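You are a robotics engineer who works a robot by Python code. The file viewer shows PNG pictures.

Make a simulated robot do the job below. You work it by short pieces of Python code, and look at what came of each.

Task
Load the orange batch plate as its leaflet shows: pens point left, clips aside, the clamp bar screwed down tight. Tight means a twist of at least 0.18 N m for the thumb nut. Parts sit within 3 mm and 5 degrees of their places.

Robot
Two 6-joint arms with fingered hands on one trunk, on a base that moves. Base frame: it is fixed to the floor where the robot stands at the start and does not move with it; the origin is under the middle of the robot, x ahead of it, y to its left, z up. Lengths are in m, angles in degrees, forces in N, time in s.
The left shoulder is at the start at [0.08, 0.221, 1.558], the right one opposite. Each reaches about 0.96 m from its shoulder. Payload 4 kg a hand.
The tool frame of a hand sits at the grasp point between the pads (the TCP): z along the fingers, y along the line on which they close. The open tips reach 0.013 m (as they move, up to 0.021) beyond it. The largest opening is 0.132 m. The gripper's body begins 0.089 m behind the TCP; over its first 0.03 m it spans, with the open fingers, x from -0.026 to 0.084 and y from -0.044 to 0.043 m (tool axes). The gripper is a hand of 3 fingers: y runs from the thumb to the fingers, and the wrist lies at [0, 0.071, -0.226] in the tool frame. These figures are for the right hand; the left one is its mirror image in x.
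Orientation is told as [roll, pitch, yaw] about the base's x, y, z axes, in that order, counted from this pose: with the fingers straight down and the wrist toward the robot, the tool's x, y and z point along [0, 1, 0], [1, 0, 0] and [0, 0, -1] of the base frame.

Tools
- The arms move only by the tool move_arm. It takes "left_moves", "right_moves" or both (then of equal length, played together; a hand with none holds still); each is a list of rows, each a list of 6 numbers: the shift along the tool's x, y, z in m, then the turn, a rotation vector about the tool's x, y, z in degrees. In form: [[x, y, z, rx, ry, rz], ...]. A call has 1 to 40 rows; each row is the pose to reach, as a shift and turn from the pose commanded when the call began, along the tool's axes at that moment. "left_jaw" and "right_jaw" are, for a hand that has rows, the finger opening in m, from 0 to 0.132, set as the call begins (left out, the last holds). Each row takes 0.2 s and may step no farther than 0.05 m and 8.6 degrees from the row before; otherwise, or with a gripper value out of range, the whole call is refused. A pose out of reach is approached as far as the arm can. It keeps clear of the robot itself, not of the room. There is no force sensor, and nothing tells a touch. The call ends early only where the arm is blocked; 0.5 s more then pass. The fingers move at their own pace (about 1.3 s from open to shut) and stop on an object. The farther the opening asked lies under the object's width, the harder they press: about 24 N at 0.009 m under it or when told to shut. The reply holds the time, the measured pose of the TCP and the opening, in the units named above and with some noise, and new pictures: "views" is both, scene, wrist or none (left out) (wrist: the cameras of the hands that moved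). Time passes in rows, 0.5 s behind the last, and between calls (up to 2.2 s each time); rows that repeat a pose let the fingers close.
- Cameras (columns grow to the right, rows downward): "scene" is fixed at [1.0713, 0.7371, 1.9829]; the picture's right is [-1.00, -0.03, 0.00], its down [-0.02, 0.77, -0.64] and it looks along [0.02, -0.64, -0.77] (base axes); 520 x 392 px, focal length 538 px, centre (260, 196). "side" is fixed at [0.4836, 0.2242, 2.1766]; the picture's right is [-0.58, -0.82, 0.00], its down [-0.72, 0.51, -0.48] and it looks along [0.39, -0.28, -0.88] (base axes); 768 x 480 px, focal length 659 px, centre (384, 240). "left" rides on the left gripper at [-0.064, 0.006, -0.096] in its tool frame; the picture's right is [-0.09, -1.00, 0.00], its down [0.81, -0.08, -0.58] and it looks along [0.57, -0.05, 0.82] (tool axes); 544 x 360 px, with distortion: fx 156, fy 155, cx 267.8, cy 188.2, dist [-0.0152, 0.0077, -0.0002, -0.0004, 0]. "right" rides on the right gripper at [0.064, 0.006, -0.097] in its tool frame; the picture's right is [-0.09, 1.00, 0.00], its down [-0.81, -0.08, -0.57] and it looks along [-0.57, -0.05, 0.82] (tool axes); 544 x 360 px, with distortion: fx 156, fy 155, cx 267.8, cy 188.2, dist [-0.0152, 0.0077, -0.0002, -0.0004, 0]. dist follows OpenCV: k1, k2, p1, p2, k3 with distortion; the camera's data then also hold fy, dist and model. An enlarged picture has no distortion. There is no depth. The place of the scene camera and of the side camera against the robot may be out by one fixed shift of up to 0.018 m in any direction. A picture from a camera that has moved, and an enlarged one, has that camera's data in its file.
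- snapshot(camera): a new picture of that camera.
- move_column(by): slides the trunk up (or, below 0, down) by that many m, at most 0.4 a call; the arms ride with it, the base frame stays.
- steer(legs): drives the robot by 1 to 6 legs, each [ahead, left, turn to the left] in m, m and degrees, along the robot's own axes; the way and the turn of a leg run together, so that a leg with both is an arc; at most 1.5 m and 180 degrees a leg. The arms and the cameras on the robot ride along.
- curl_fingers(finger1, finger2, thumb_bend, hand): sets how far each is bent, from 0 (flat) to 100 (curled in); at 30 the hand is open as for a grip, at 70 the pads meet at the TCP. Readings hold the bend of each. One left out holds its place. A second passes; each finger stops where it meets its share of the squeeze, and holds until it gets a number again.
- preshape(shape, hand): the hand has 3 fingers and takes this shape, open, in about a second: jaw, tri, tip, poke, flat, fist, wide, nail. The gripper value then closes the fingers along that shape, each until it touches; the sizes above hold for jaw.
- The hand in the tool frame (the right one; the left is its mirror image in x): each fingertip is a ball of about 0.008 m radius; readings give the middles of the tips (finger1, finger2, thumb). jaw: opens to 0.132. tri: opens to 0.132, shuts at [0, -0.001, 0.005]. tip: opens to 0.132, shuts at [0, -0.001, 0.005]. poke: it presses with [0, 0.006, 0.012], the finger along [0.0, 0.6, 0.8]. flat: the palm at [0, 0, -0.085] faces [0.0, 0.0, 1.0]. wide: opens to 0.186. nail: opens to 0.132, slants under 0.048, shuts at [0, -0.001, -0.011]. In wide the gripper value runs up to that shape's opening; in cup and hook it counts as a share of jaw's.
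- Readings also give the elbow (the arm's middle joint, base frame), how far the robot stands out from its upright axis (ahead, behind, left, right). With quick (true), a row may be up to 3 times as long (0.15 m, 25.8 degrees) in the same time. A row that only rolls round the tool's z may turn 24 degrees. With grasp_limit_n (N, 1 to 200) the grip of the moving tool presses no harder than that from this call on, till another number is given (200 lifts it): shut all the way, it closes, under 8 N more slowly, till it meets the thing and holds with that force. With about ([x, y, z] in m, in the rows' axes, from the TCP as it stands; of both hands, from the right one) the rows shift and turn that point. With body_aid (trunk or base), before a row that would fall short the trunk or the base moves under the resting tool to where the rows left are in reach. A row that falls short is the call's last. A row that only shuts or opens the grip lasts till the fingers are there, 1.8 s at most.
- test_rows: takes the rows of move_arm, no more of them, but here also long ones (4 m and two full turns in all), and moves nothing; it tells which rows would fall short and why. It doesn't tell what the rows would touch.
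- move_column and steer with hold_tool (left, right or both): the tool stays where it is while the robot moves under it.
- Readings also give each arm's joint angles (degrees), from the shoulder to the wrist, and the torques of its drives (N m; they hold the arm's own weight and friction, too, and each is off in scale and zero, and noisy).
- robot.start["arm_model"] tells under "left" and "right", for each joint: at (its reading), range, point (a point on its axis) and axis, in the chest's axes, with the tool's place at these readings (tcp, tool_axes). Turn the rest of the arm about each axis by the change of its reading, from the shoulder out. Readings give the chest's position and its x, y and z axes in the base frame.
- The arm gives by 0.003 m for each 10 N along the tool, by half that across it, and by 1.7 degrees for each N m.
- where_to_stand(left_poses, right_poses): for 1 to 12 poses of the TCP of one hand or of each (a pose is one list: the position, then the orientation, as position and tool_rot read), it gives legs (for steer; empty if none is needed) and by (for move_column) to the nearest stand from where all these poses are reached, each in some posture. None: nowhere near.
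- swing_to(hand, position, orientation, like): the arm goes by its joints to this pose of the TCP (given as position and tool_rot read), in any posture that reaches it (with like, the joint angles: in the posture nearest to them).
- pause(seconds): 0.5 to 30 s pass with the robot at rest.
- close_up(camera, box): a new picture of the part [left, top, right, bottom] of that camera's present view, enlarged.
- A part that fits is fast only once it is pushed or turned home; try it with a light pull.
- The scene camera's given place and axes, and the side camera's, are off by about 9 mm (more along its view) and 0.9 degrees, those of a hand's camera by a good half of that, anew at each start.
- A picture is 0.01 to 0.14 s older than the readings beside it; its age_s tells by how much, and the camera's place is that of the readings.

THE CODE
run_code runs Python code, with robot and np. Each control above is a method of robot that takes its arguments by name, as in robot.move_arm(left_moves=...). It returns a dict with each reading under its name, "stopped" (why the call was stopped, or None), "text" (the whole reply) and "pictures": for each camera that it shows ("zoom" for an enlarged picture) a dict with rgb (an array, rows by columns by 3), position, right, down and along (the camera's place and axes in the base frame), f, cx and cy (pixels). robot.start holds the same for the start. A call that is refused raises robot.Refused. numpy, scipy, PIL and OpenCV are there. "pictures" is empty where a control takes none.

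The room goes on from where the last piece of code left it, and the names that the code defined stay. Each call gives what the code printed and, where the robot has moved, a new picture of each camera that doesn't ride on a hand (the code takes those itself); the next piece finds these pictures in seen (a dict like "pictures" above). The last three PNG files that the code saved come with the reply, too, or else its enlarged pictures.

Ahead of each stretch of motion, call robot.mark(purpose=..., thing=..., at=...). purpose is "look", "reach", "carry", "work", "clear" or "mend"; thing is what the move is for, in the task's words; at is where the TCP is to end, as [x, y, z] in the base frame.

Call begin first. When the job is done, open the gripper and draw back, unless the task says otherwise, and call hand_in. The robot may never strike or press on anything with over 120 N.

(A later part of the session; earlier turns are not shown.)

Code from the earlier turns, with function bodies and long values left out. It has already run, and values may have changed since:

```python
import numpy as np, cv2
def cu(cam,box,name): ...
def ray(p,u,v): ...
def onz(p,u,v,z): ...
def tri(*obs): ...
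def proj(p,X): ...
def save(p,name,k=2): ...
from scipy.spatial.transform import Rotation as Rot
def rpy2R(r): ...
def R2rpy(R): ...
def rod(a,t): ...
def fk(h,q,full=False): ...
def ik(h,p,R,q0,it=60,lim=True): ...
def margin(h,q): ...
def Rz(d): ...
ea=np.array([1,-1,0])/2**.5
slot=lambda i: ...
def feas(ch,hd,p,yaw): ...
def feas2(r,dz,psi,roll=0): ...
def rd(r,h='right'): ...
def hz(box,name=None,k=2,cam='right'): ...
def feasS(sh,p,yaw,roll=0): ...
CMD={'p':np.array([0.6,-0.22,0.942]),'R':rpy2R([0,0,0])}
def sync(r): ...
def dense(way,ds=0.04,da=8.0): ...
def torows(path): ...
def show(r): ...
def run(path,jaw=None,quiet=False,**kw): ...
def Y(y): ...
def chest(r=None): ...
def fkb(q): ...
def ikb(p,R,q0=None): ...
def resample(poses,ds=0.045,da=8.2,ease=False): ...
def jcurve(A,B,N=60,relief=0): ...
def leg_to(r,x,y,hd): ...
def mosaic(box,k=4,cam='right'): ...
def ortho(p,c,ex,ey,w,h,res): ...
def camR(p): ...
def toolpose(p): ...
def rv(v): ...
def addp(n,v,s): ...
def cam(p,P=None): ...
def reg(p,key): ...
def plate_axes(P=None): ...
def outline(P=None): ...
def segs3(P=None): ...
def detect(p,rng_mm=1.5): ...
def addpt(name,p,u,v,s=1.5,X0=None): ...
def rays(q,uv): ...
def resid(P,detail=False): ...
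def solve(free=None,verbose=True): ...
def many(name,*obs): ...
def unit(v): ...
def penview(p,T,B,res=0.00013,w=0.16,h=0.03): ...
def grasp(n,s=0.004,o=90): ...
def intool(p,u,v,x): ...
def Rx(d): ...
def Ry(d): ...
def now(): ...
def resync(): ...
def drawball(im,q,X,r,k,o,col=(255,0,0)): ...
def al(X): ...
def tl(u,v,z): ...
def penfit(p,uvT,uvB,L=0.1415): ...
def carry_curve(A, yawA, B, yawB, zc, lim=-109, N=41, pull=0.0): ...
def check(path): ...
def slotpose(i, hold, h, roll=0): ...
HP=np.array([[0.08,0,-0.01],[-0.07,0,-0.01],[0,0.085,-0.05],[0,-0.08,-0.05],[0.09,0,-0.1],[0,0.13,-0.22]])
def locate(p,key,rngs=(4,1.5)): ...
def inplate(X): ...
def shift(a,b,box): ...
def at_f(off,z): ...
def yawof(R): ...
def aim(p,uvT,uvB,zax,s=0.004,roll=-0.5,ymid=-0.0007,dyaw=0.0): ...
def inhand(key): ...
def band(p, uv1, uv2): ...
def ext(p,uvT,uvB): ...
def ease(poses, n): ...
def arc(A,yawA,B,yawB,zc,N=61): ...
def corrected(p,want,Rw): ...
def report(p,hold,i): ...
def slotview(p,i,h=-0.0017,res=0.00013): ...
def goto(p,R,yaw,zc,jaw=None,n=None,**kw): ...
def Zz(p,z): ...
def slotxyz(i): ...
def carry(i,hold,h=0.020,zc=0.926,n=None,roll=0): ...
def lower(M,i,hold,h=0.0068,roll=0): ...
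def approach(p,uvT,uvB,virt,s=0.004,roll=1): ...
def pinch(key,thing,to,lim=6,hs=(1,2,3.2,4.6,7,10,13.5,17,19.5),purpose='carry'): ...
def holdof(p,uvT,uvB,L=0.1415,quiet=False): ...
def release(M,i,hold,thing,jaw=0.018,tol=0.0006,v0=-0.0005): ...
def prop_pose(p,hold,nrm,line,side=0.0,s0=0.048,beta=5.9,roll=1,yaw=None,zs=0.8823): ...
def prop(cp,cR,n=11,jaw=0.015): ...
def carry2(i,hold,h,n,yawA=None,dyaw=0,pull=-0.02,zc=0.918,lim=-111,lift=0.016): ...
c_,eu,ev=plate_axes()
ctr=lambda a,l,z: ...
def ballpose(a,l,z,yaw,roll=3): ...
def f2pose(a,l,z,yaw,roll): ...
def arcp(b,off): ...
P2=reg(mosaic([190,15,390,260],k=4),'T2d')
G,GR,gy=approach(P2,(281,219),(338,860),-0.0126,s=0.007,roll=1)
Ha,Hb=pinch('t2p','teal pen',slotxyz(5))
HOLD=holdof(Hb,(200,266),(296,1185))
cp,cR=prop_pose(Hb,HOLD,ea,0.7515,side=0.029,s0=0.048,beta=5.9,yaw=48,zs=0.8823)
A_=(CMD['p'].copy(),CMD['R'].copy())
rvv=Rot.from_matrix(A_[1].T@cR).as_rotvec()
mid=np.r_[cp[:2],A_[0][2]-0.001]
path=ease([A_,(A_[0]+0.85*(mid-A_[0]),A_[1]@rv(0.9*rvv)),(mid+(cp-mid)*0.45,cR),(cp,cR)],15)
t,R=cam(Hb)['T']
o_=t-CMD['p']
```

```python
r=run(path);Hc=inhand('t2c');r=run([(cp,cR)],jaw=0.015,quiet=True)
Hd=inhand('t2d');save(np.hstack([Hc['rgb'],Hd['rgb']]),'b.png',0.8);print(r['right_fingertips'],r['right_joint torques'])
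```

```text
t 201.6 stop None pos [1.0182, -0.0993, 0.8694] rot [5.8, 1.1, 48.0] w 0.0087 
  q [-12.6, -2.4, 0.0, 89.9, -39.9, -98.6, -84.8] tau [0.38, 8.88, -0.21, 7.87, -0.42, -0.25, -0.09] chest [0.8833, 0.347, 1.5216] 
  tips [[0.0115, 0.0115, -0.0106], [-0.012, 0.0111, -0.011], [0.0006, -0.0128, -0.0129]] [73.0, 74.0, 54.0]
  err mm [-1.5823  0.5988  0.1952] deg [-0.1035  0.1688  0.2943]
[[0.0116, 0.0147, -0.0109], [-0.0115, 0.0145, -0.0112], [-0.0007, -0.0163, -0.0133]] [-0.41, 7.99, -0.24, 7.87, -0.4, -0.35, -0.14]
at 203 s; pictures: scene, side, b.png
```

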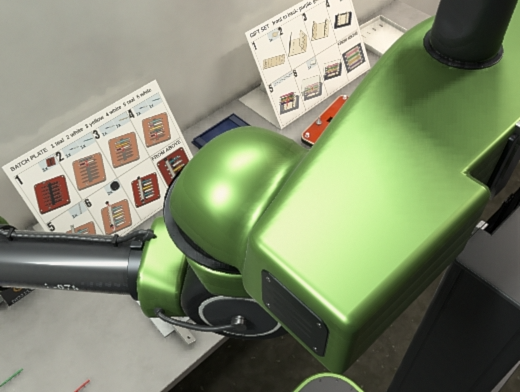

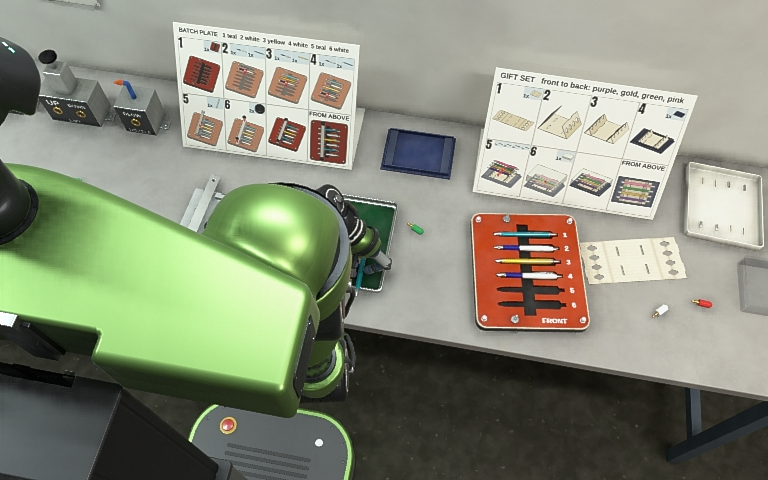

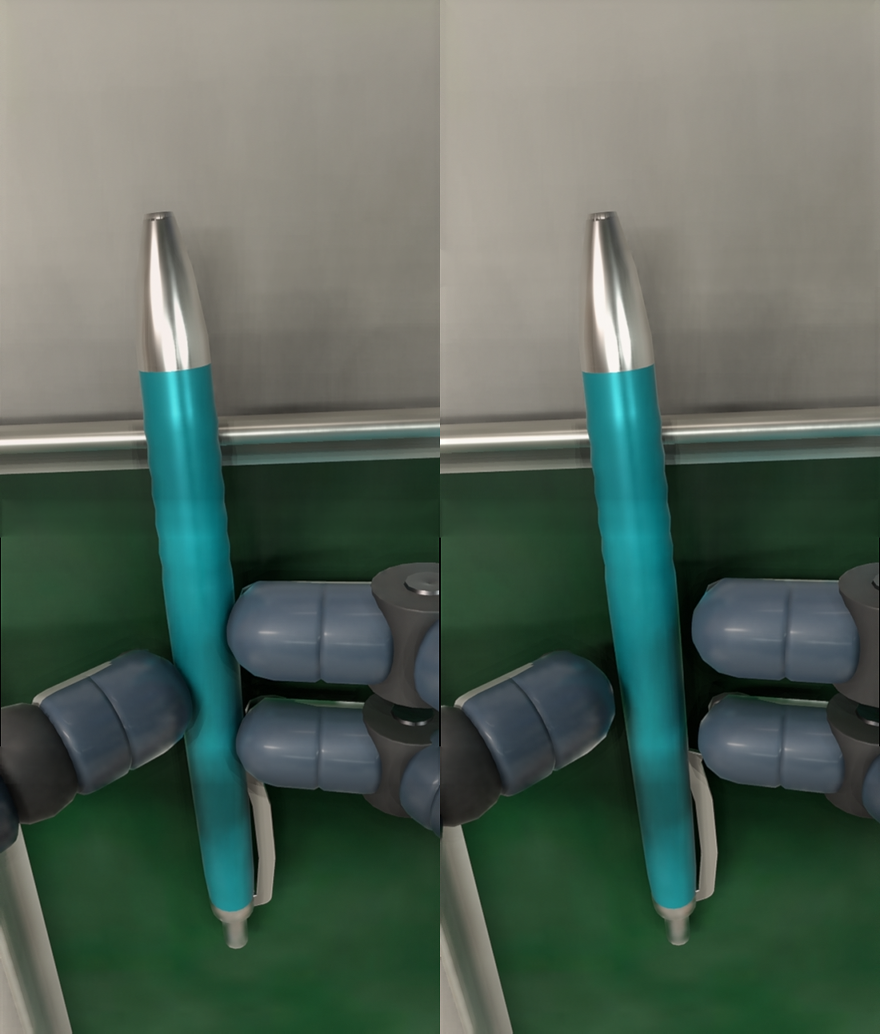

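```python
h_=holdof(Hd,(204,266),(299,1178));dz=0.0126+h_[0][2];print(dz)
Rc=CMD['R'];G=CMD['p']+Rc[:,2]*dz+Rc[:,1]*((h_[0][1]+h_[1][1])/2+0.0007)
r=run([(G,Rc),(G,Rc)],quiet=True);print(r['right_joint torques'])
Ha,Hb=pinch('t2q','teal pen',slotxyz(5),hs=(2,5,10,16,22))
```

```text
hold [65.2 -0.3 -9.3] [-76.3  -1.1  -9.3]
0.003284137996710096
[-0.28, 9.0, -0.11, 7.63, -0.34, -0.24, -0.11]
0.0084 [[0.0119, 0.0125, -0.0109], [-0.0123, 0.0115, -0.0108], [0.0012, -0.0122, -0.0127]] [-0.2, 8.51, -0.29, 7.83, -0.4, -0.35, -0.13]
t 206.7 stop None pos [1.0188, -0.0988, 0.8866] rot [5.8, 1.1, 48.0] w 0.0084 
  q [-12.7, -2.9, 0.0, 93.5, -40.3, -101.0, -86.8] tau [0.07, 8.18, 0.0, 8.25, -0.39, -0.24, -0.17] chest [0.8834, 0.347, 1.5216] 
  tips [[0.0119, 0.0125, -0.0109], [-0.0123, 0.0115, -0.0108], [0.0012, -0.0122, -0.0127]] [73.0, 73.0, 55.0]
  err mm [-0.7004  0.9202 -1.3376] deg [-0.1035  0.1688  0.2943]
at 207 s; pictures: scene, side, b.png
```

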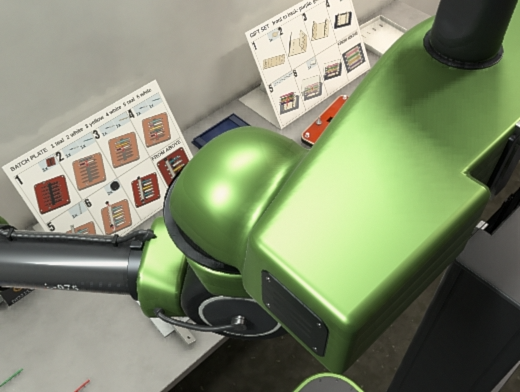

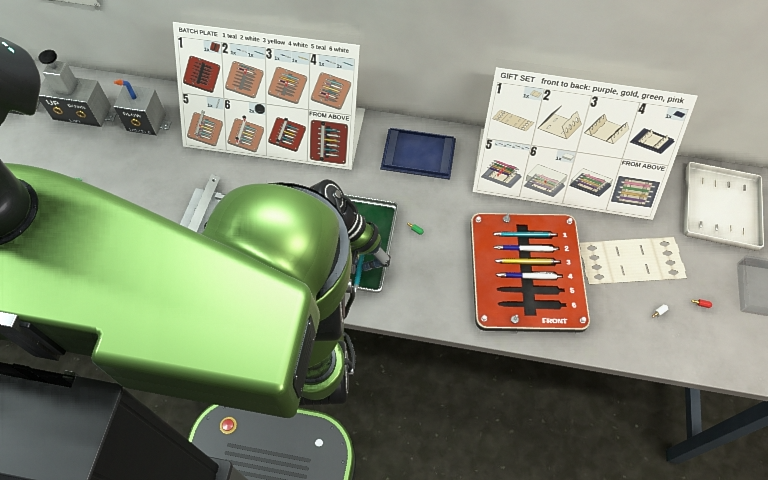

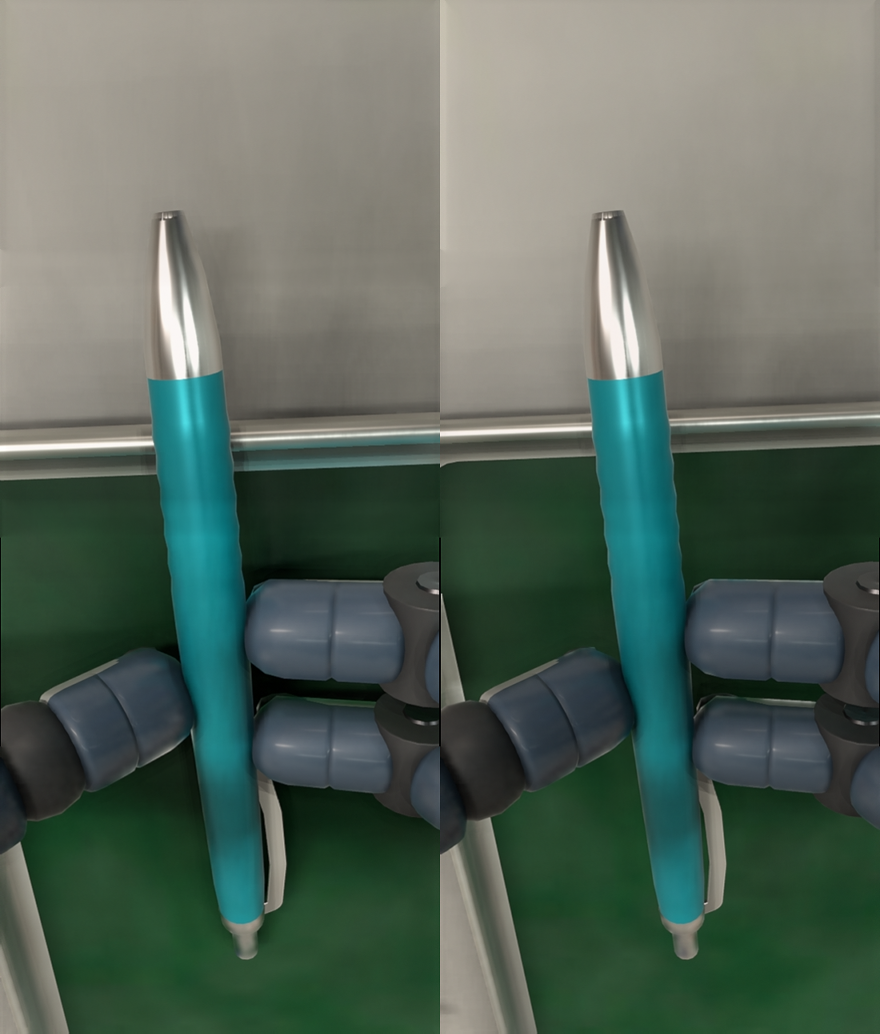

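```python
HOLD=holdof(Hb,(210,265),(309,1196))
path=carry2(5,HOLD,0.028,19,yawA=48,dyaw=-360,pull=-0.0,zc=0.916,lift=0.012)
ok=check(path)
stN=np.array([0.737,-0.301,0.909])
print([round(min(np.linalg.norm(p+R_@x-stN) for x in [HOLD[0]+(HOLD[1]-HOLD[0])*f for f in np.linspace(0,1,15)]+[np.array([0,-0.036,-0.02]),np.array([0,-0.08,-0.05])]),3) for p,R_ in path])
```

```text
hold [ 65.    0.5 -13.1] [-76.5   0.6 -13.1]
48 -35.67745018702425 [0. 0. 0. 0. 0. 0. 0. 0. 0. 0. 0. 0. 0. 0. 0. 0. 0. 0. 0. 0. 0. 0. 0. 0. 0. 0. 0. 0. 0. 0. 0. 0. 0. 0. 0. 0. 0. 0. 0. 0. 0.]
max a [0.8932 0.8001 0.7947 0.9376 0.7992 0.8696] pen z [0.902 0.911 0.915 0.918 0.92  0.922 0.923 0.924 0.925 0.925 0.926 0.926 0.925 0.925 0.923 0.922 0.919 0.916 0.912] 
l [0.65 0.64 0.62 0.59 0.56 0.53 0.5  0.47 0.44 0.41 0.38 0.35 0.32 0.3  0.27 0.25 0.23 0.21 0.21]
19 rows; min [ -13.   -2.    0.   51.  -40. -109.  -88.    0.] max [  39.   30.    0.   96.  -30. -102.  -51.    0.]
every row is in reach
[np.float64(0.274), np.float64(0.268), np.float64(0.251), np.float64(0.23), np.float64(0.209), np.float64(0.188), np.float64(0.167), np.float64(0.147), np.float64(0.127), np.float64(0.108), np.float64(0.091), np.float64(0.076), np.float64(0.064), np.float64(0.056), np.float64(0.049), np.float64(0.045), np.float64(0.047), np.float64(0.049), np.float64(0.05)]
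at 207 s; pictures: scene, side
```

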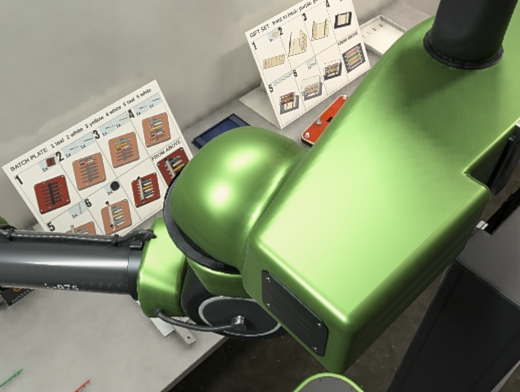

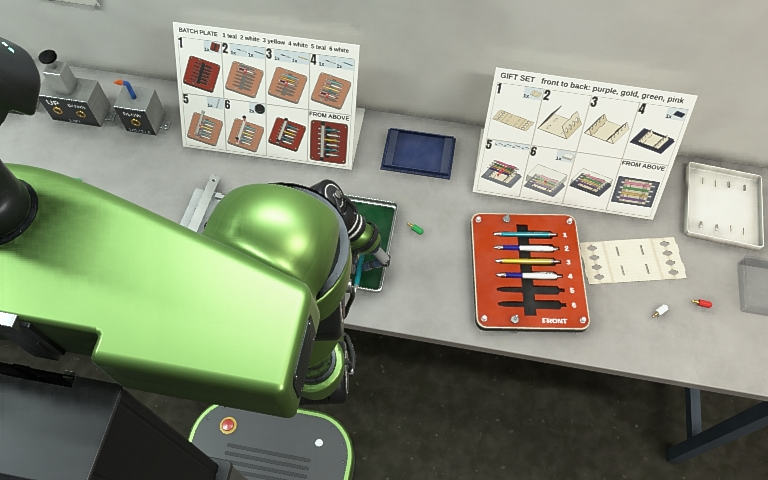

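```python
r=run(path)
M=mosaic([130,15,420,275],k=5);locate(M,'S5_a');report(M,HOLD,5)
q=cam(M);t,R=q['T']
print([proj(q,t+R@x).round(1) for x in HOLD], M['rgb'].shape)
save(M,'a.png',1)
```

```text
t 210.9 stop None pos [0.7719, -0.372, 0.9001] rot [-0.3, -0.1, -35.6] w 0.0081 
  q [39.5, 29.0, 0.0, 52.9, -30.7, -107.7, -51.8] tau [0.21, 18.9, -0.3, 7.5, -0.14, -0.44, -0.08] chest [0.8816, 0.3462, 1.5204] 
  tips [[0.0119, 0.0125, -0.0109], [-0.0123, 0.0115, -0.0108], [0.0012, -0.0122, -0.0127]] [73.0, 73.0, 55.0]
  err mm [-2.3273 -1.734   1.2991] deg [-0.3021  0.0935  0.0772]
S5_a edges 58 rms px 0.97 corr [ 0.4  -2.62  1.06  0.72 -1.13  1.01]
tip [-69.5   0.2  29. ] button [72.   0.7 29.3]
[array([629.6, 265.1]), array([ 728.6, 1196.1])] (1294, 1439, 3)
at 211 s; pictures: scene, side, a.png
```

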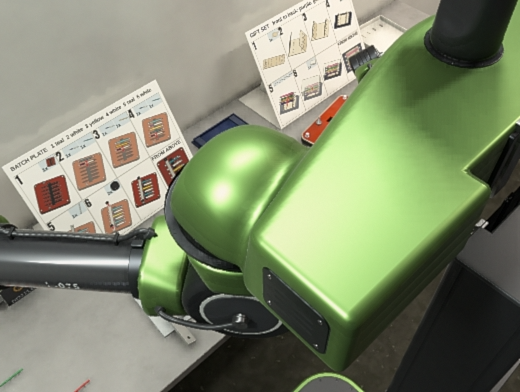

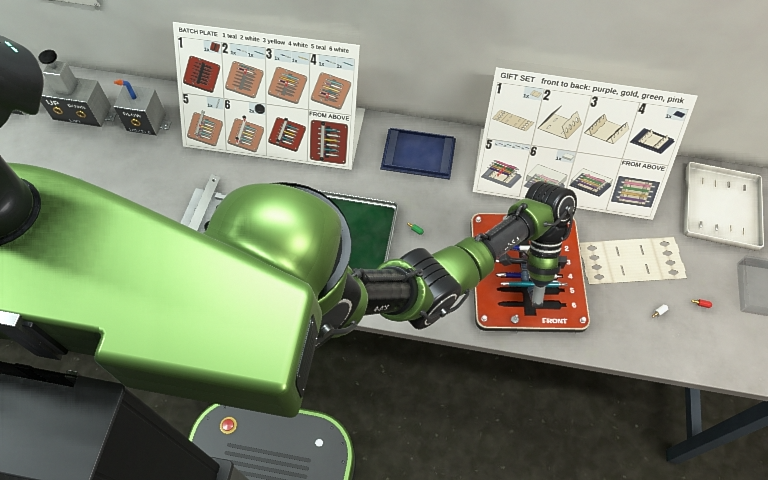

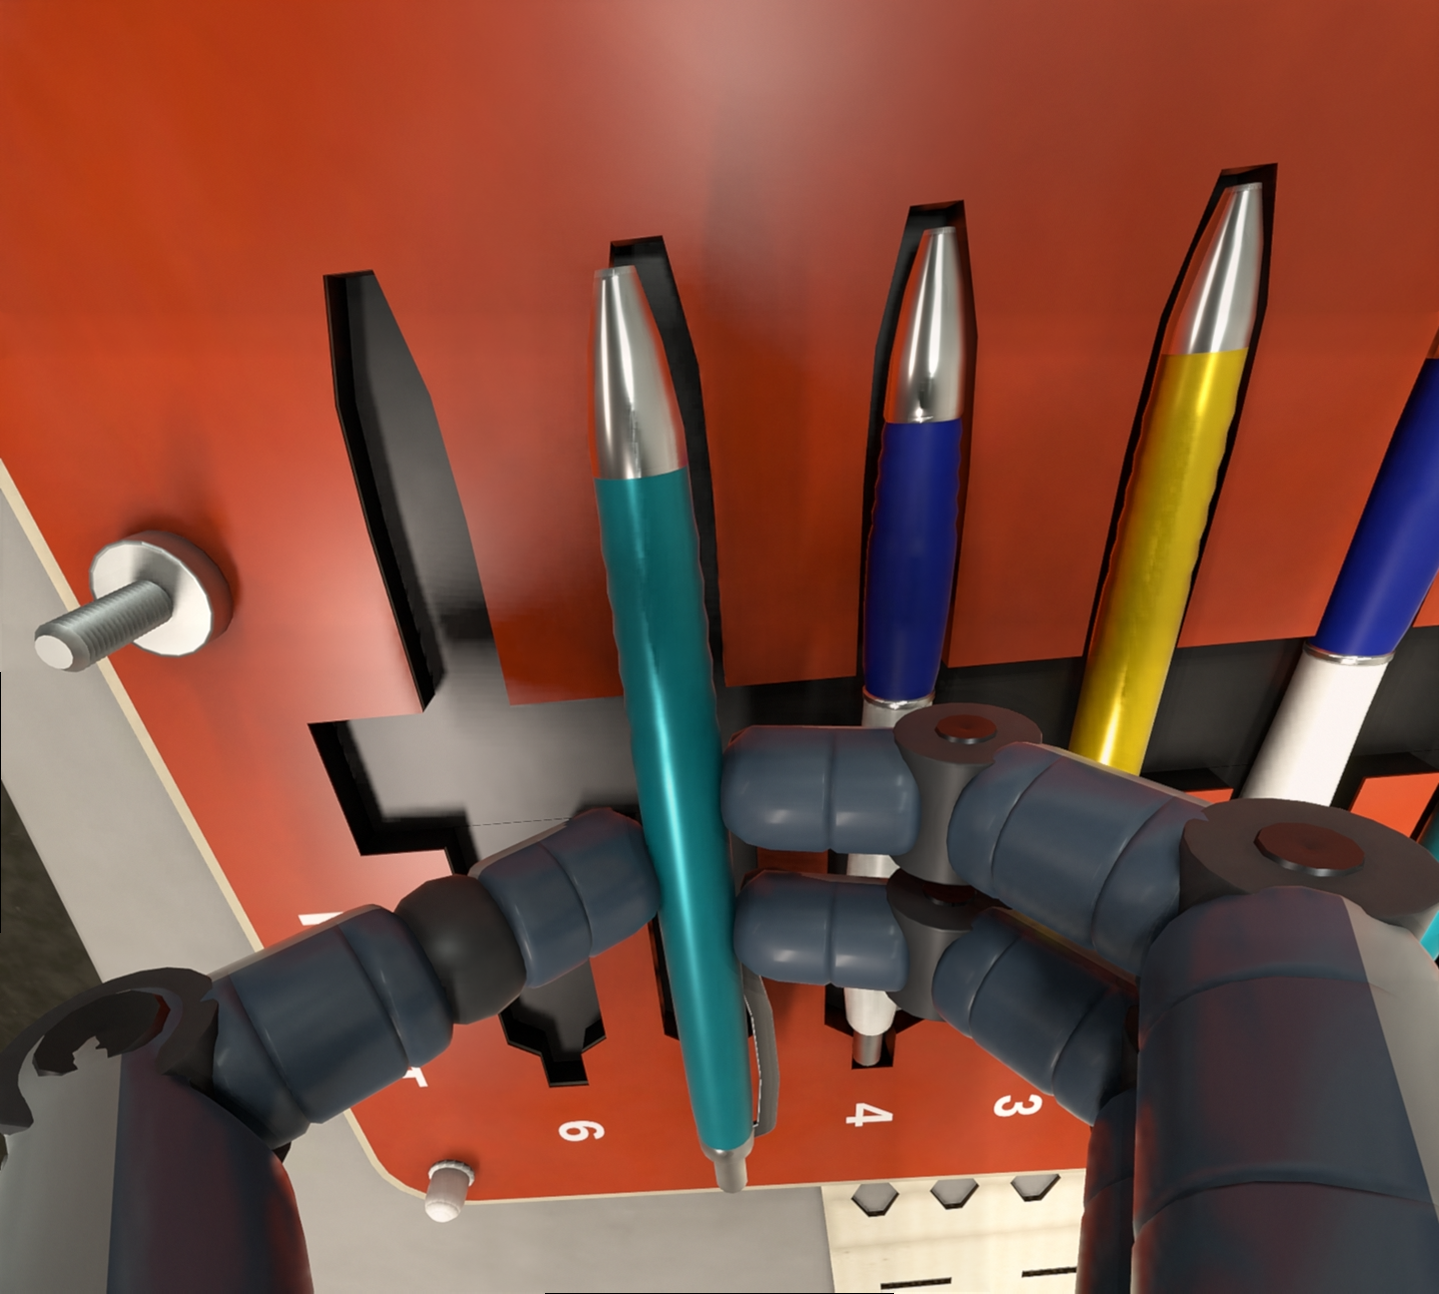

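```python
HOLD=holdof(M,(615,268),(733,1188));report(M,HOLD,5)
wp,wR,_=slotpose(5,HOLD,0.0085);wp=wp+0.0007*eu-0.0002*ev
cp,cR=corrected(M,wp,wR)
pth=dense([(cp+[0,0,0.006],cR,0.0055),(cp,cR,0.003)])+[(cp,cR)]
assert check(pth)
r=run(pth)
M=mosaic([130,15,420,275],k=5);locate(M,'S5_c');report(M,HOLD,5)
q=cam(M);t,R=q['T'];print([proj(q,t+R@x).round(1) for x in HOLD])
save(M,'a.png',1)
```

```text
hold [ 65.1  -0.9 -11.5] [-76.4   1.6 -11.5]
tip [-69.5  -1.2  27.4] button [71.9  1.6 27.7]
corr mm [  0.    0.9 -19. ] [ 0.17  0.04 -1.14]
6 rows; min [  39.   30.    0.   46.  -30. -107.  -50.    0.] max [  39.   31.    0.   51.  -29. -105.  -48.    0.]
every row is in reach
t 212.4 stop None pos [0.7748, -0.3705, 0.8793] rot [-0.3, 0.1, -36.5] w 0.0081 
  q [39.5, 30.6, 0.0, 46.8, -29.7, -104.4, -48.5] tau [-0.37, 18.9, -0.14, 7.37, -0.19, -0.43, -0.13] chest [0.8816, 0.3462, 1.5204] 
  tips [[0.0119, 0.0125, -0.0109], [-0.0123, 0.0115, -0.0108], [0.0012, -0.0122, -0.0127]] [73.0, 73.0, 55.0]
  err mm [ 0.5642 -1.1216 -0.4516] deg [-0.2649  0.2405  0.321 ]
S5_c edges 55 rms px 0.75 corr [ 0.98 -1.73  0.55  3.09 -2.99  1.4 ]
tip [-70.6   0.3   7.9] button [70.9  0.5  8.2]
[array([615., 268.]), array([ 733., 1188.])]
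at 212 s; pictures: scene, side, a.png
```

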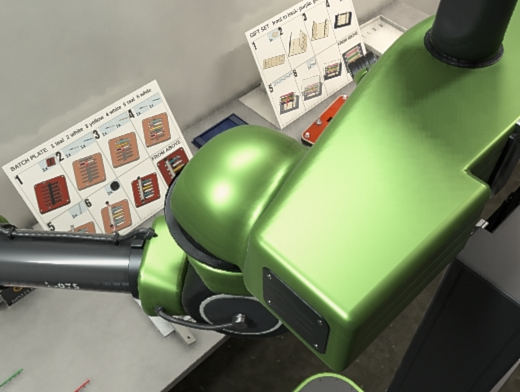

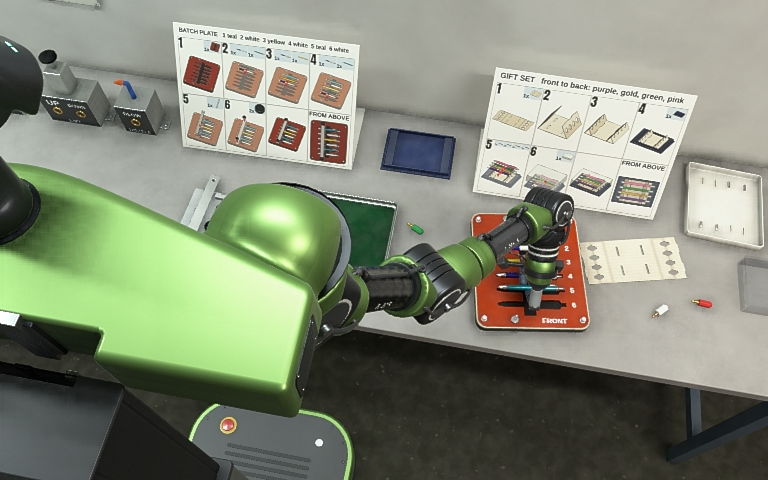

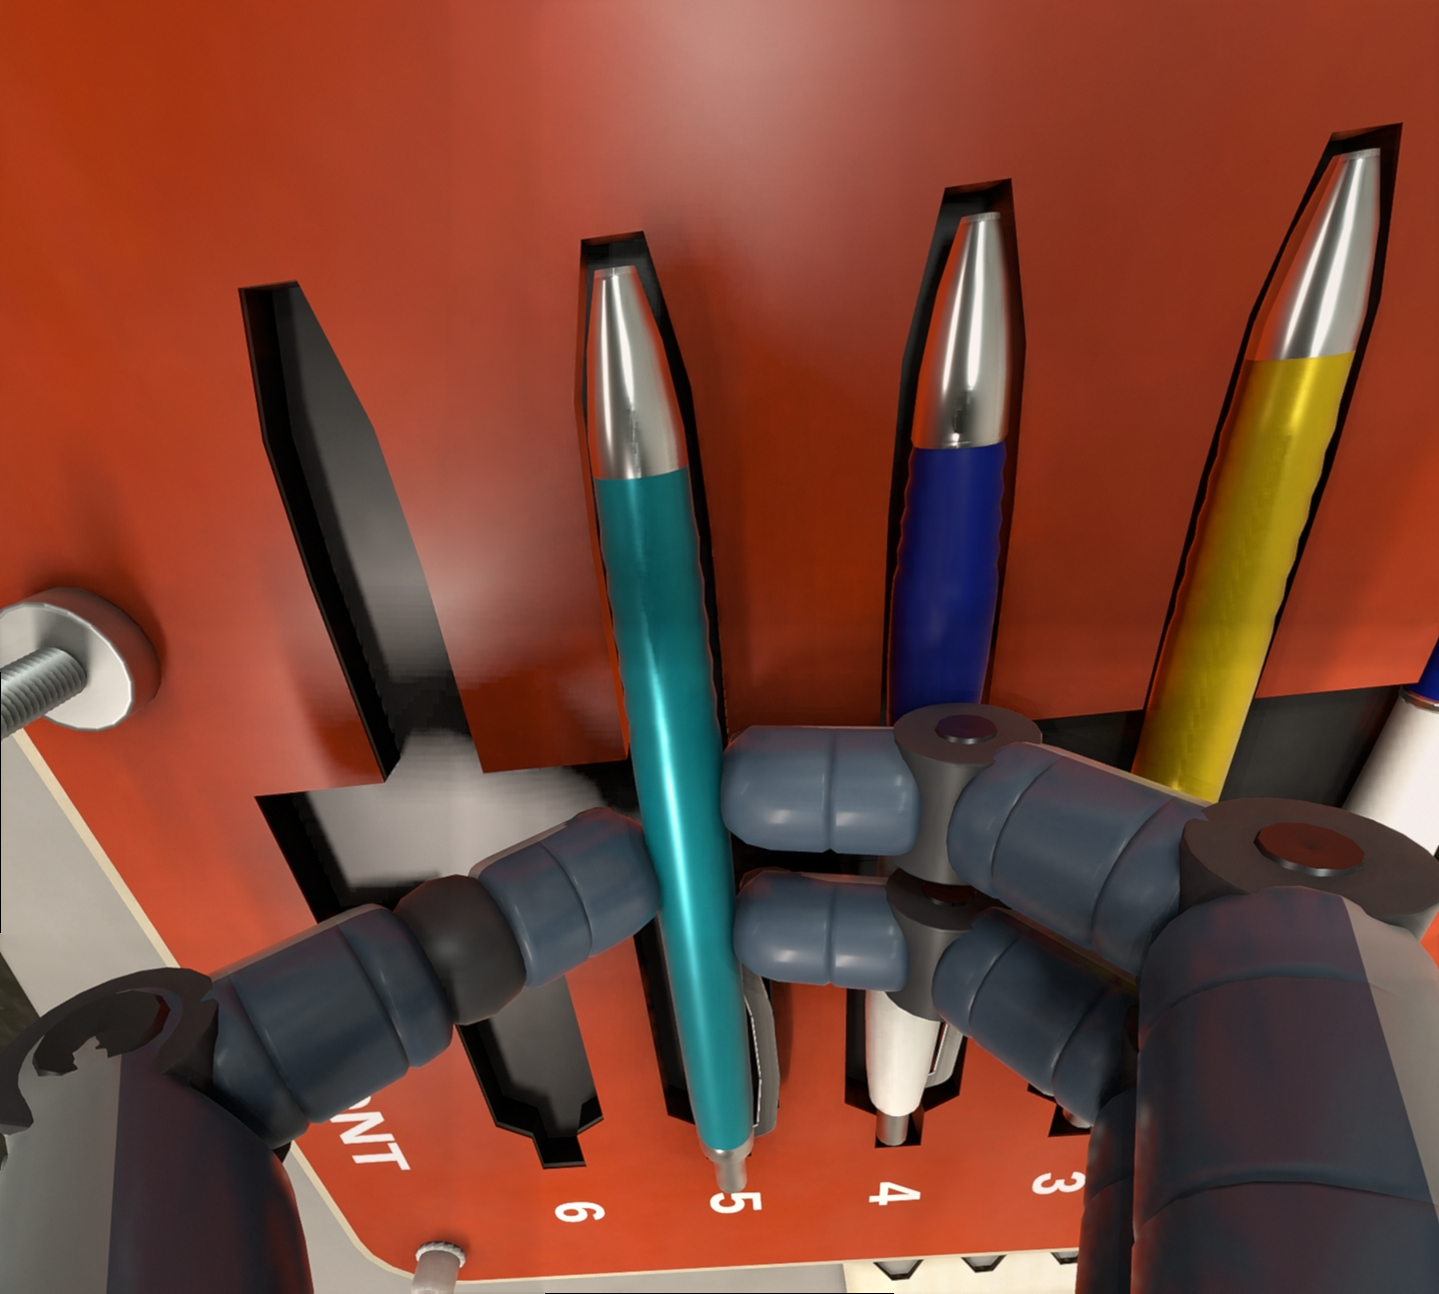

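```python
M=release(M,5,HOLD,'teal pen',jaw=0.018,tol=0.0006,v0=-0.0004)
save(np.vstack([slotview(M,i) for i in (3,4,5)]),'b.png',1);save(M,'a.png',1)
```

```text
trim 0.00015468419266996365 -0.0007958558990077344
S5_100 edges 63 rms px 0.57 corr [-0.08 -2.14  0.71  0.6  -1.34 -1.29]
at 215 s; pictures: scene, side, b.png, a.png
```

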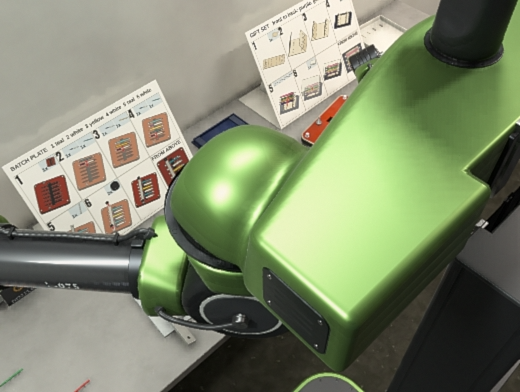

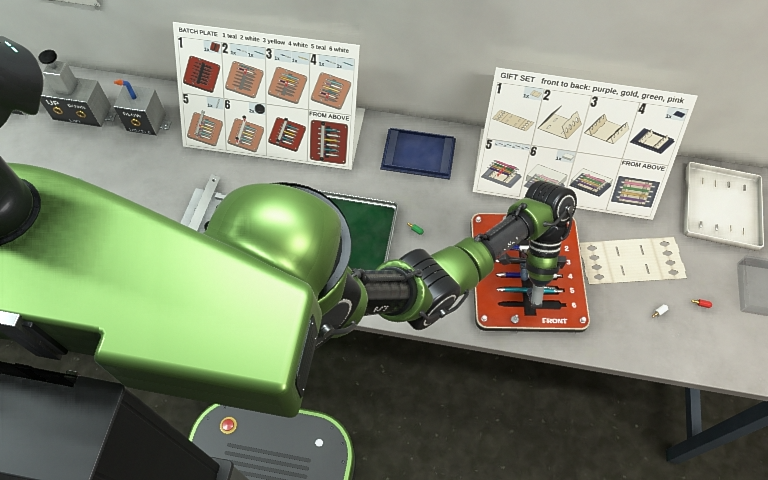

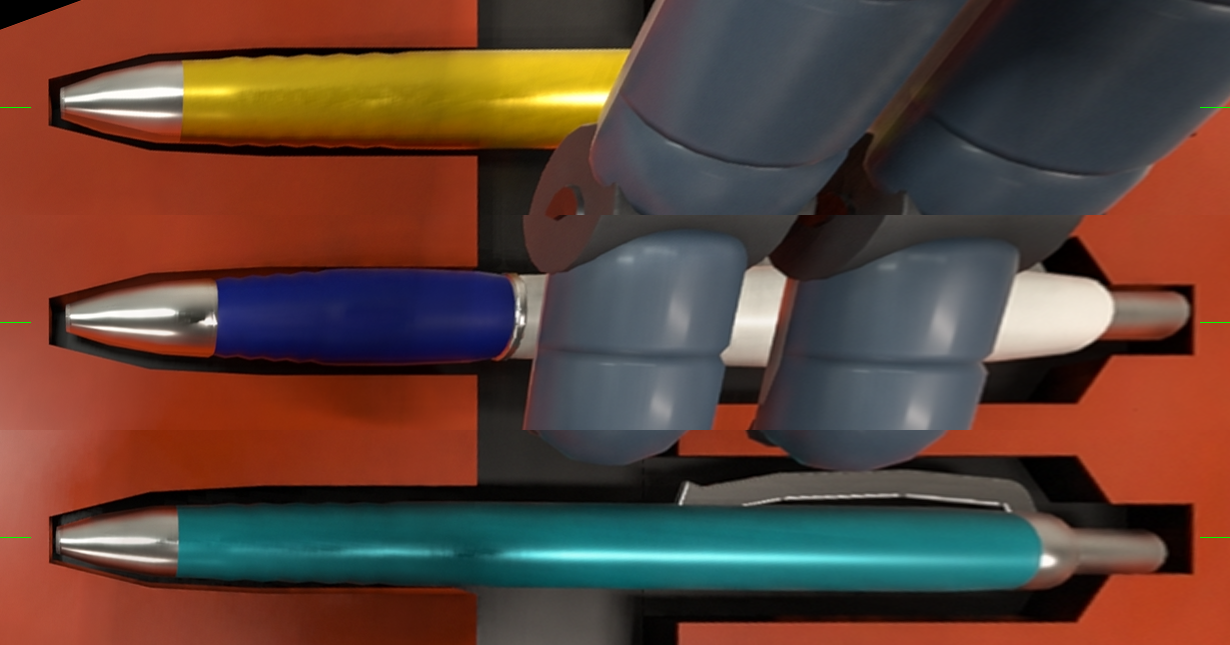

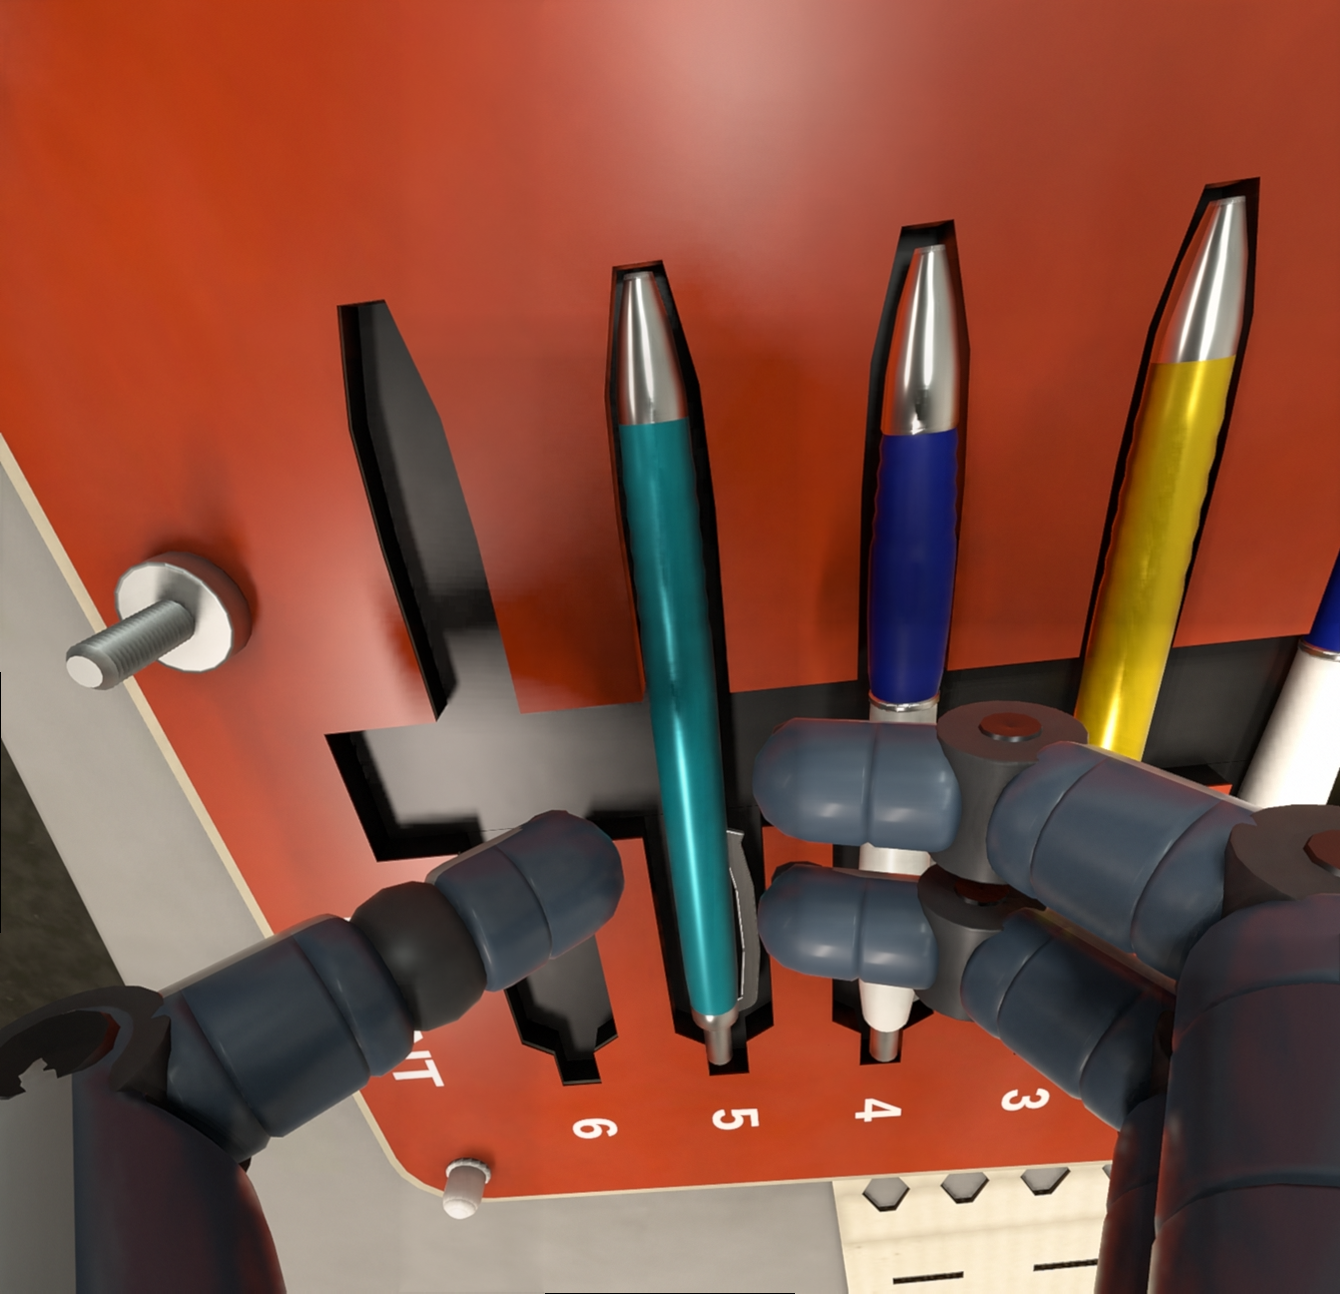

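```python
G,gy=grasp('w1',0.008,-90);G[2]=0.8885;GR=Y(gy)@Rx(1);print(al(G),gy,ikb(G,GR))
A_=(CMD['p']+[0,0,0.012],CMD['R'])
cv_,ls=carry_curve(A_,yawof(CMD['R']),(G+[0,0,0.006],GR),gy,0.925,lim=-112,pull=-0.02);print(ls.round(0))
path=ease([(CMD['p'],CMD['R'])]+cv_+[(G,GR)],22)
pts=np.array([[0.012,0.019,-0.003],[-0.012,0.019,-0.003],[0,-0.019,-0.004],[0,0.041,-0.011],[0,-0.04,-0.014],[0,0.085,-0.04],[0,-0.08,-0.04]])
W=np.array([[al(p+R@x) for x in list(pts)+list(HP[4:])] for p,R in path])
print(W[:,:7,2].min(1).round(3));print(W[...,0].max(0));print(W[:,:3,1].mean(1).round(2))
P_=[(CMD['p'],CMD['R'])]+path
print(max(np.degrees(Rot.from_matrix(a[1].T@b[1]).magnitude()) for a,b in zip(P_[:-1],P_[1:])),max(np.linalg.norm(a[0]-b[0]) for a,b in zip(P_[:-1],P_[1:])))
ok=check(path)
```

```text
[0.8762 0.8399 0.8885] -131.73992814192889 (array([-15.8056,  10.1578,   0.    ,  78.5692,  40.4117, -80.9925,  98.6015]), np.float64(3.7774503624749704e-07))
[ 0.  2.  7. 13. 17. 19. 21. 22. 24. 25. 26. 27. 27. 28. 28. 28. 28. 27. 27. 26. 25. 24. 23. 21. 19. 17. 14. 11.  8.  5.  3.  2.  1.  0.  0.  0.  0.
  0.  0.  0.  0.]
[0.916 0.92  0.92  0.919 0.919 0.918 0.918 0.918 0.919 0.92  0.921 0.922 0.924 0.925 0.925 0.924 0.923 0.92  0.916 0.91  0.9   0.891]
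[0.8958 0.8743 0.8752 0.8948 0.874  0.9139 0.8717 0.9668 0.937 ]
[0.29 0.3  0.31 0.33 0.36 0.39 0.42 0.45 0.48 0.52 0.55 0.58 0.61 0.64 0.67 0.7  0.73 0.76 0.79 0.82 0.83 0.83]
8.627267236020552 0.03310748358923563
22 rows; min [ -16.   -0.    0.   55.  -31. -112.  -52.    0.] max [ 39.  29.   0.  98.  41. -81.  99.   0.]
every row is in reach
at 215 s; pictures: scene, side
```

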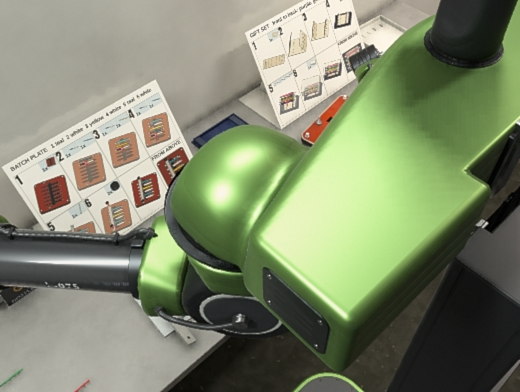

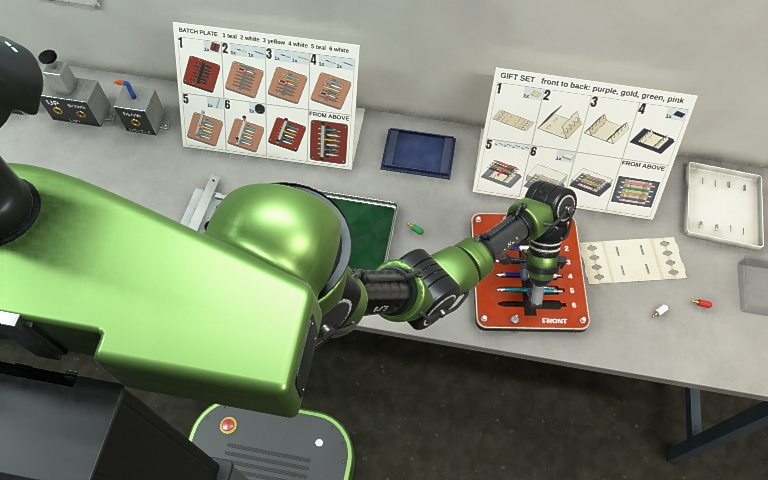

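```python
path=ease([(CMD['p'],CMD['R'])]+cv_+[(G,GR)],23)
robot.mark(purpose='reach',thing='white pen',at=[float(x) for x in G-[0,0,0.028]])
r=run(path,jaw=0.023)
P3=reg(mosaic([190,15,390,260],k=4),'W1a');save(P3,'a.png',1)
P3w=reg(mosaic([0,0,200,300],k=4),'W1w');save(P3w,'b.png',1)
```

```text
t 220.4 stop None pos [1.2127, -0.0254, 0.8862] rot [-0.3, 0.6, -131.6] w 0.0218 
  q [-15.8, 9.5, 0.0, 79.3, 40.1, -81.2, 98.6] tau [-0.45, 12.45, -0.25, 8.03, 0.76, -0.02, -0.19] chest [0.8841, 0.3477, 1.5224] 
  tips [[0.0119, 0.019, -0.01], [-0.0116, 0.0205, -0.01], [-0.0002, -0.0189, -0.0121]] [69.0, 68.0, 48.0]
  err mm [-0.7598  0.3135 -2.3   ] deg [-0.0994  0.49    0.1441]
at 221 s; pictures: scene, side, a.png, b.png
```

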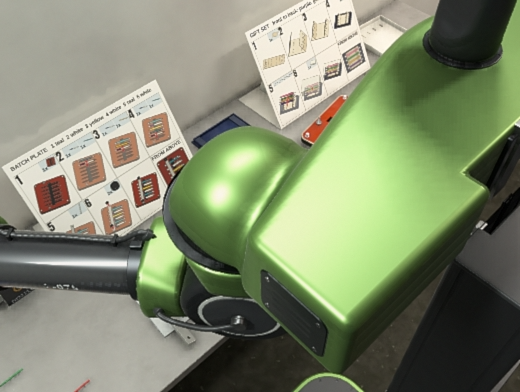

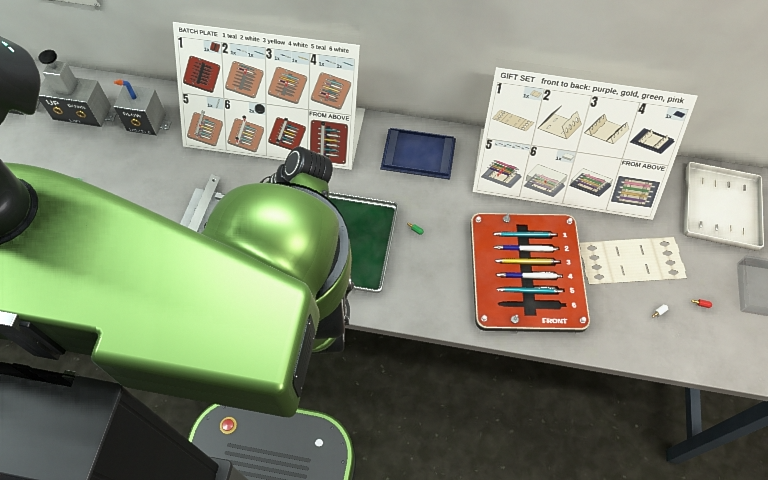

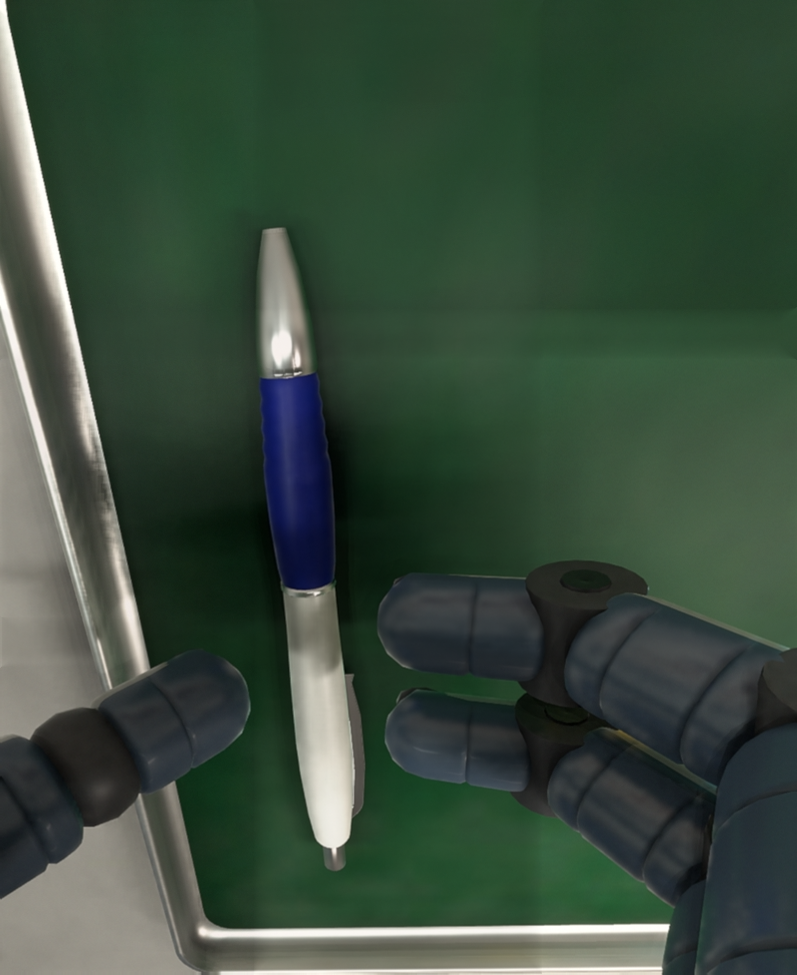

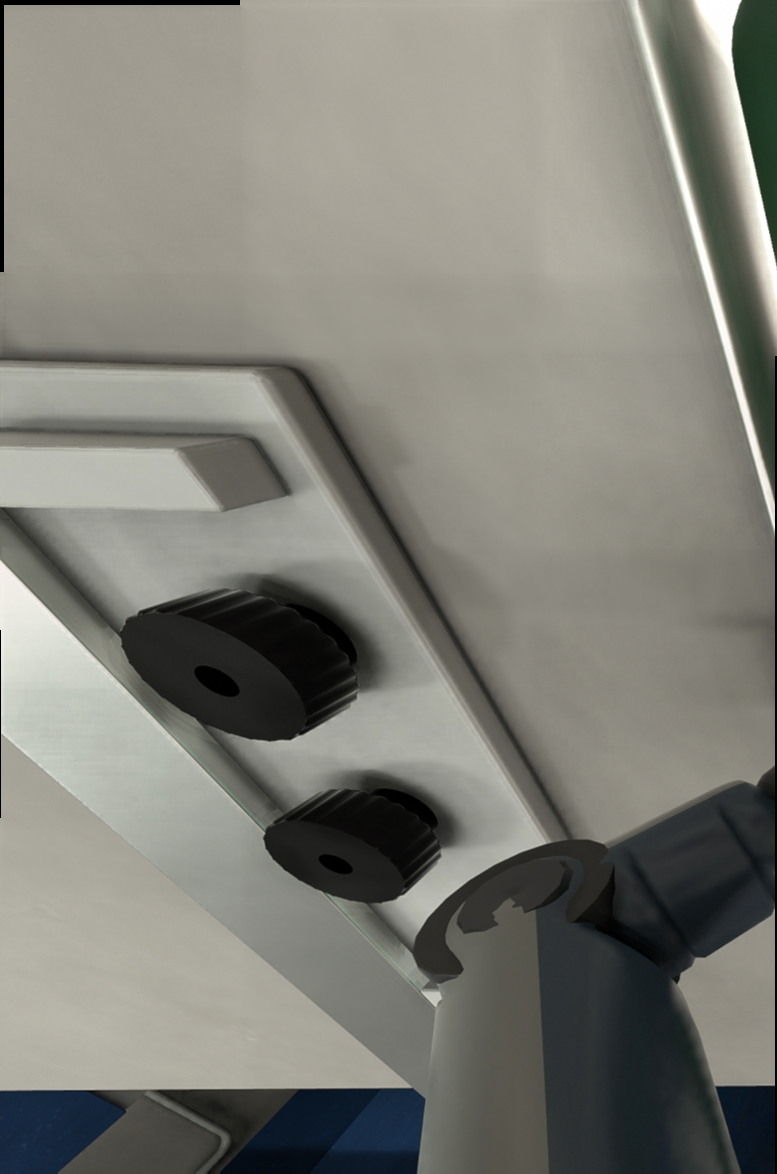

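```python
G,GR,gy=approach(P3,(273,229),(334,866),-0.0135,s=0.008,roll=1)
q=cam(P3);t,R=q['T']
for uv,z in [((150,665),0.865),((102,680),0.876),((90,680),0.876)]:print(al(onz(q,*uv,z)))
T_,B_,_,_=penfit(P3,(273,229),(334,866));print(al(T_),al(B_),al(t+G-CMD['p']))
```

```text
axis z 0.872319432444797 tcp z 0.8861637214416063
len 0.1415 shift tool mm [ 1.8 -0.2 -0. ] dyaw -0.48
[0.86   0.8804 0.865 ]
[0.8636 0.8875 0.876 ]
[0.8636 0.89   0.876 ]
[0.9387 0.8464 0.8723] [0.7974 0.839  0.8723] [0.8761 0.8424 0.8588]
at 221 s; pictures: none, as the robot has not moved
```

```python
path=dense([(G+[0,0,0.005],GR,0.005),(G,GR,0.0025)])+[(G,GR)]
assert check(path)
r=run(path)
P3x=reg(mosaic([0,60,200,300],k=4),'W1x')
Ha,Hb=pinch('w1p','white pen',slotxyz(6))
```

```text
8 rows; min [-16.  10.   0.  72.  41. -80.  95.   0.] max [-16.  11.   0.  78.  41. -77.  98.   0.]
every row is in reach
t 222.5 stop None pos [1.2154, -0.0261, 0.8617] rot [0.2, 0.9, -132.1] w 0.0223 
  q [-15.6, 10.3, 0.0, 73.8, 41.1, -77.2, 95.5] tau [0.62, 12.33, -0.12, 6.79, 0.26, 0.22, -0.27] chest [0.8823, 0.3486, 1.5215] 
  tips [[0.0117, 0.0187, -0.0099], [-0.0124, 0.0186, -0.0117], [0.0005, -0.0201, -0.0129]] [69.0, 68.0, 48.0]
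  err mm [0.4643 0.6033 0.5443] deg [-0.2083 -0.0811  0.1122]
0.0079 [[0.0123, 0.0097, -0.0105], [-0.0118, 0.0101, -0.0109], [-0.0001, -0.0131, -0.0129]] [0.36, 10.57, -0.25, 6.66, 0.02, -0.16, -0.15]
t 226.4 stop None pos [1.2147, -0.0264, 0.8781] rot [0.1, 0.8, -132.1] w 0.0076 
  q [-15.8, 9.6, 0.0, 77.7, 40.5, -79.6, 97.8] tau [0.17, 12.41, -0.25, 8.58, 0.61, -0.18, -0.07] chest [0.8838, 0.3479, 1.5212] 
  tips [[0.0124, 0.0112, -0.0112], [-0.0118, 0.0101, -0.0109], [-0.0001, -0.0131, -0.0129]] [73.0, 73.0, 54.0]
  err mm [-0.2357  0.3033 -2.5557] deg [-0.2154  0.0601  0.114 ]
at 228 s; pictures: scene, side, b.png
```

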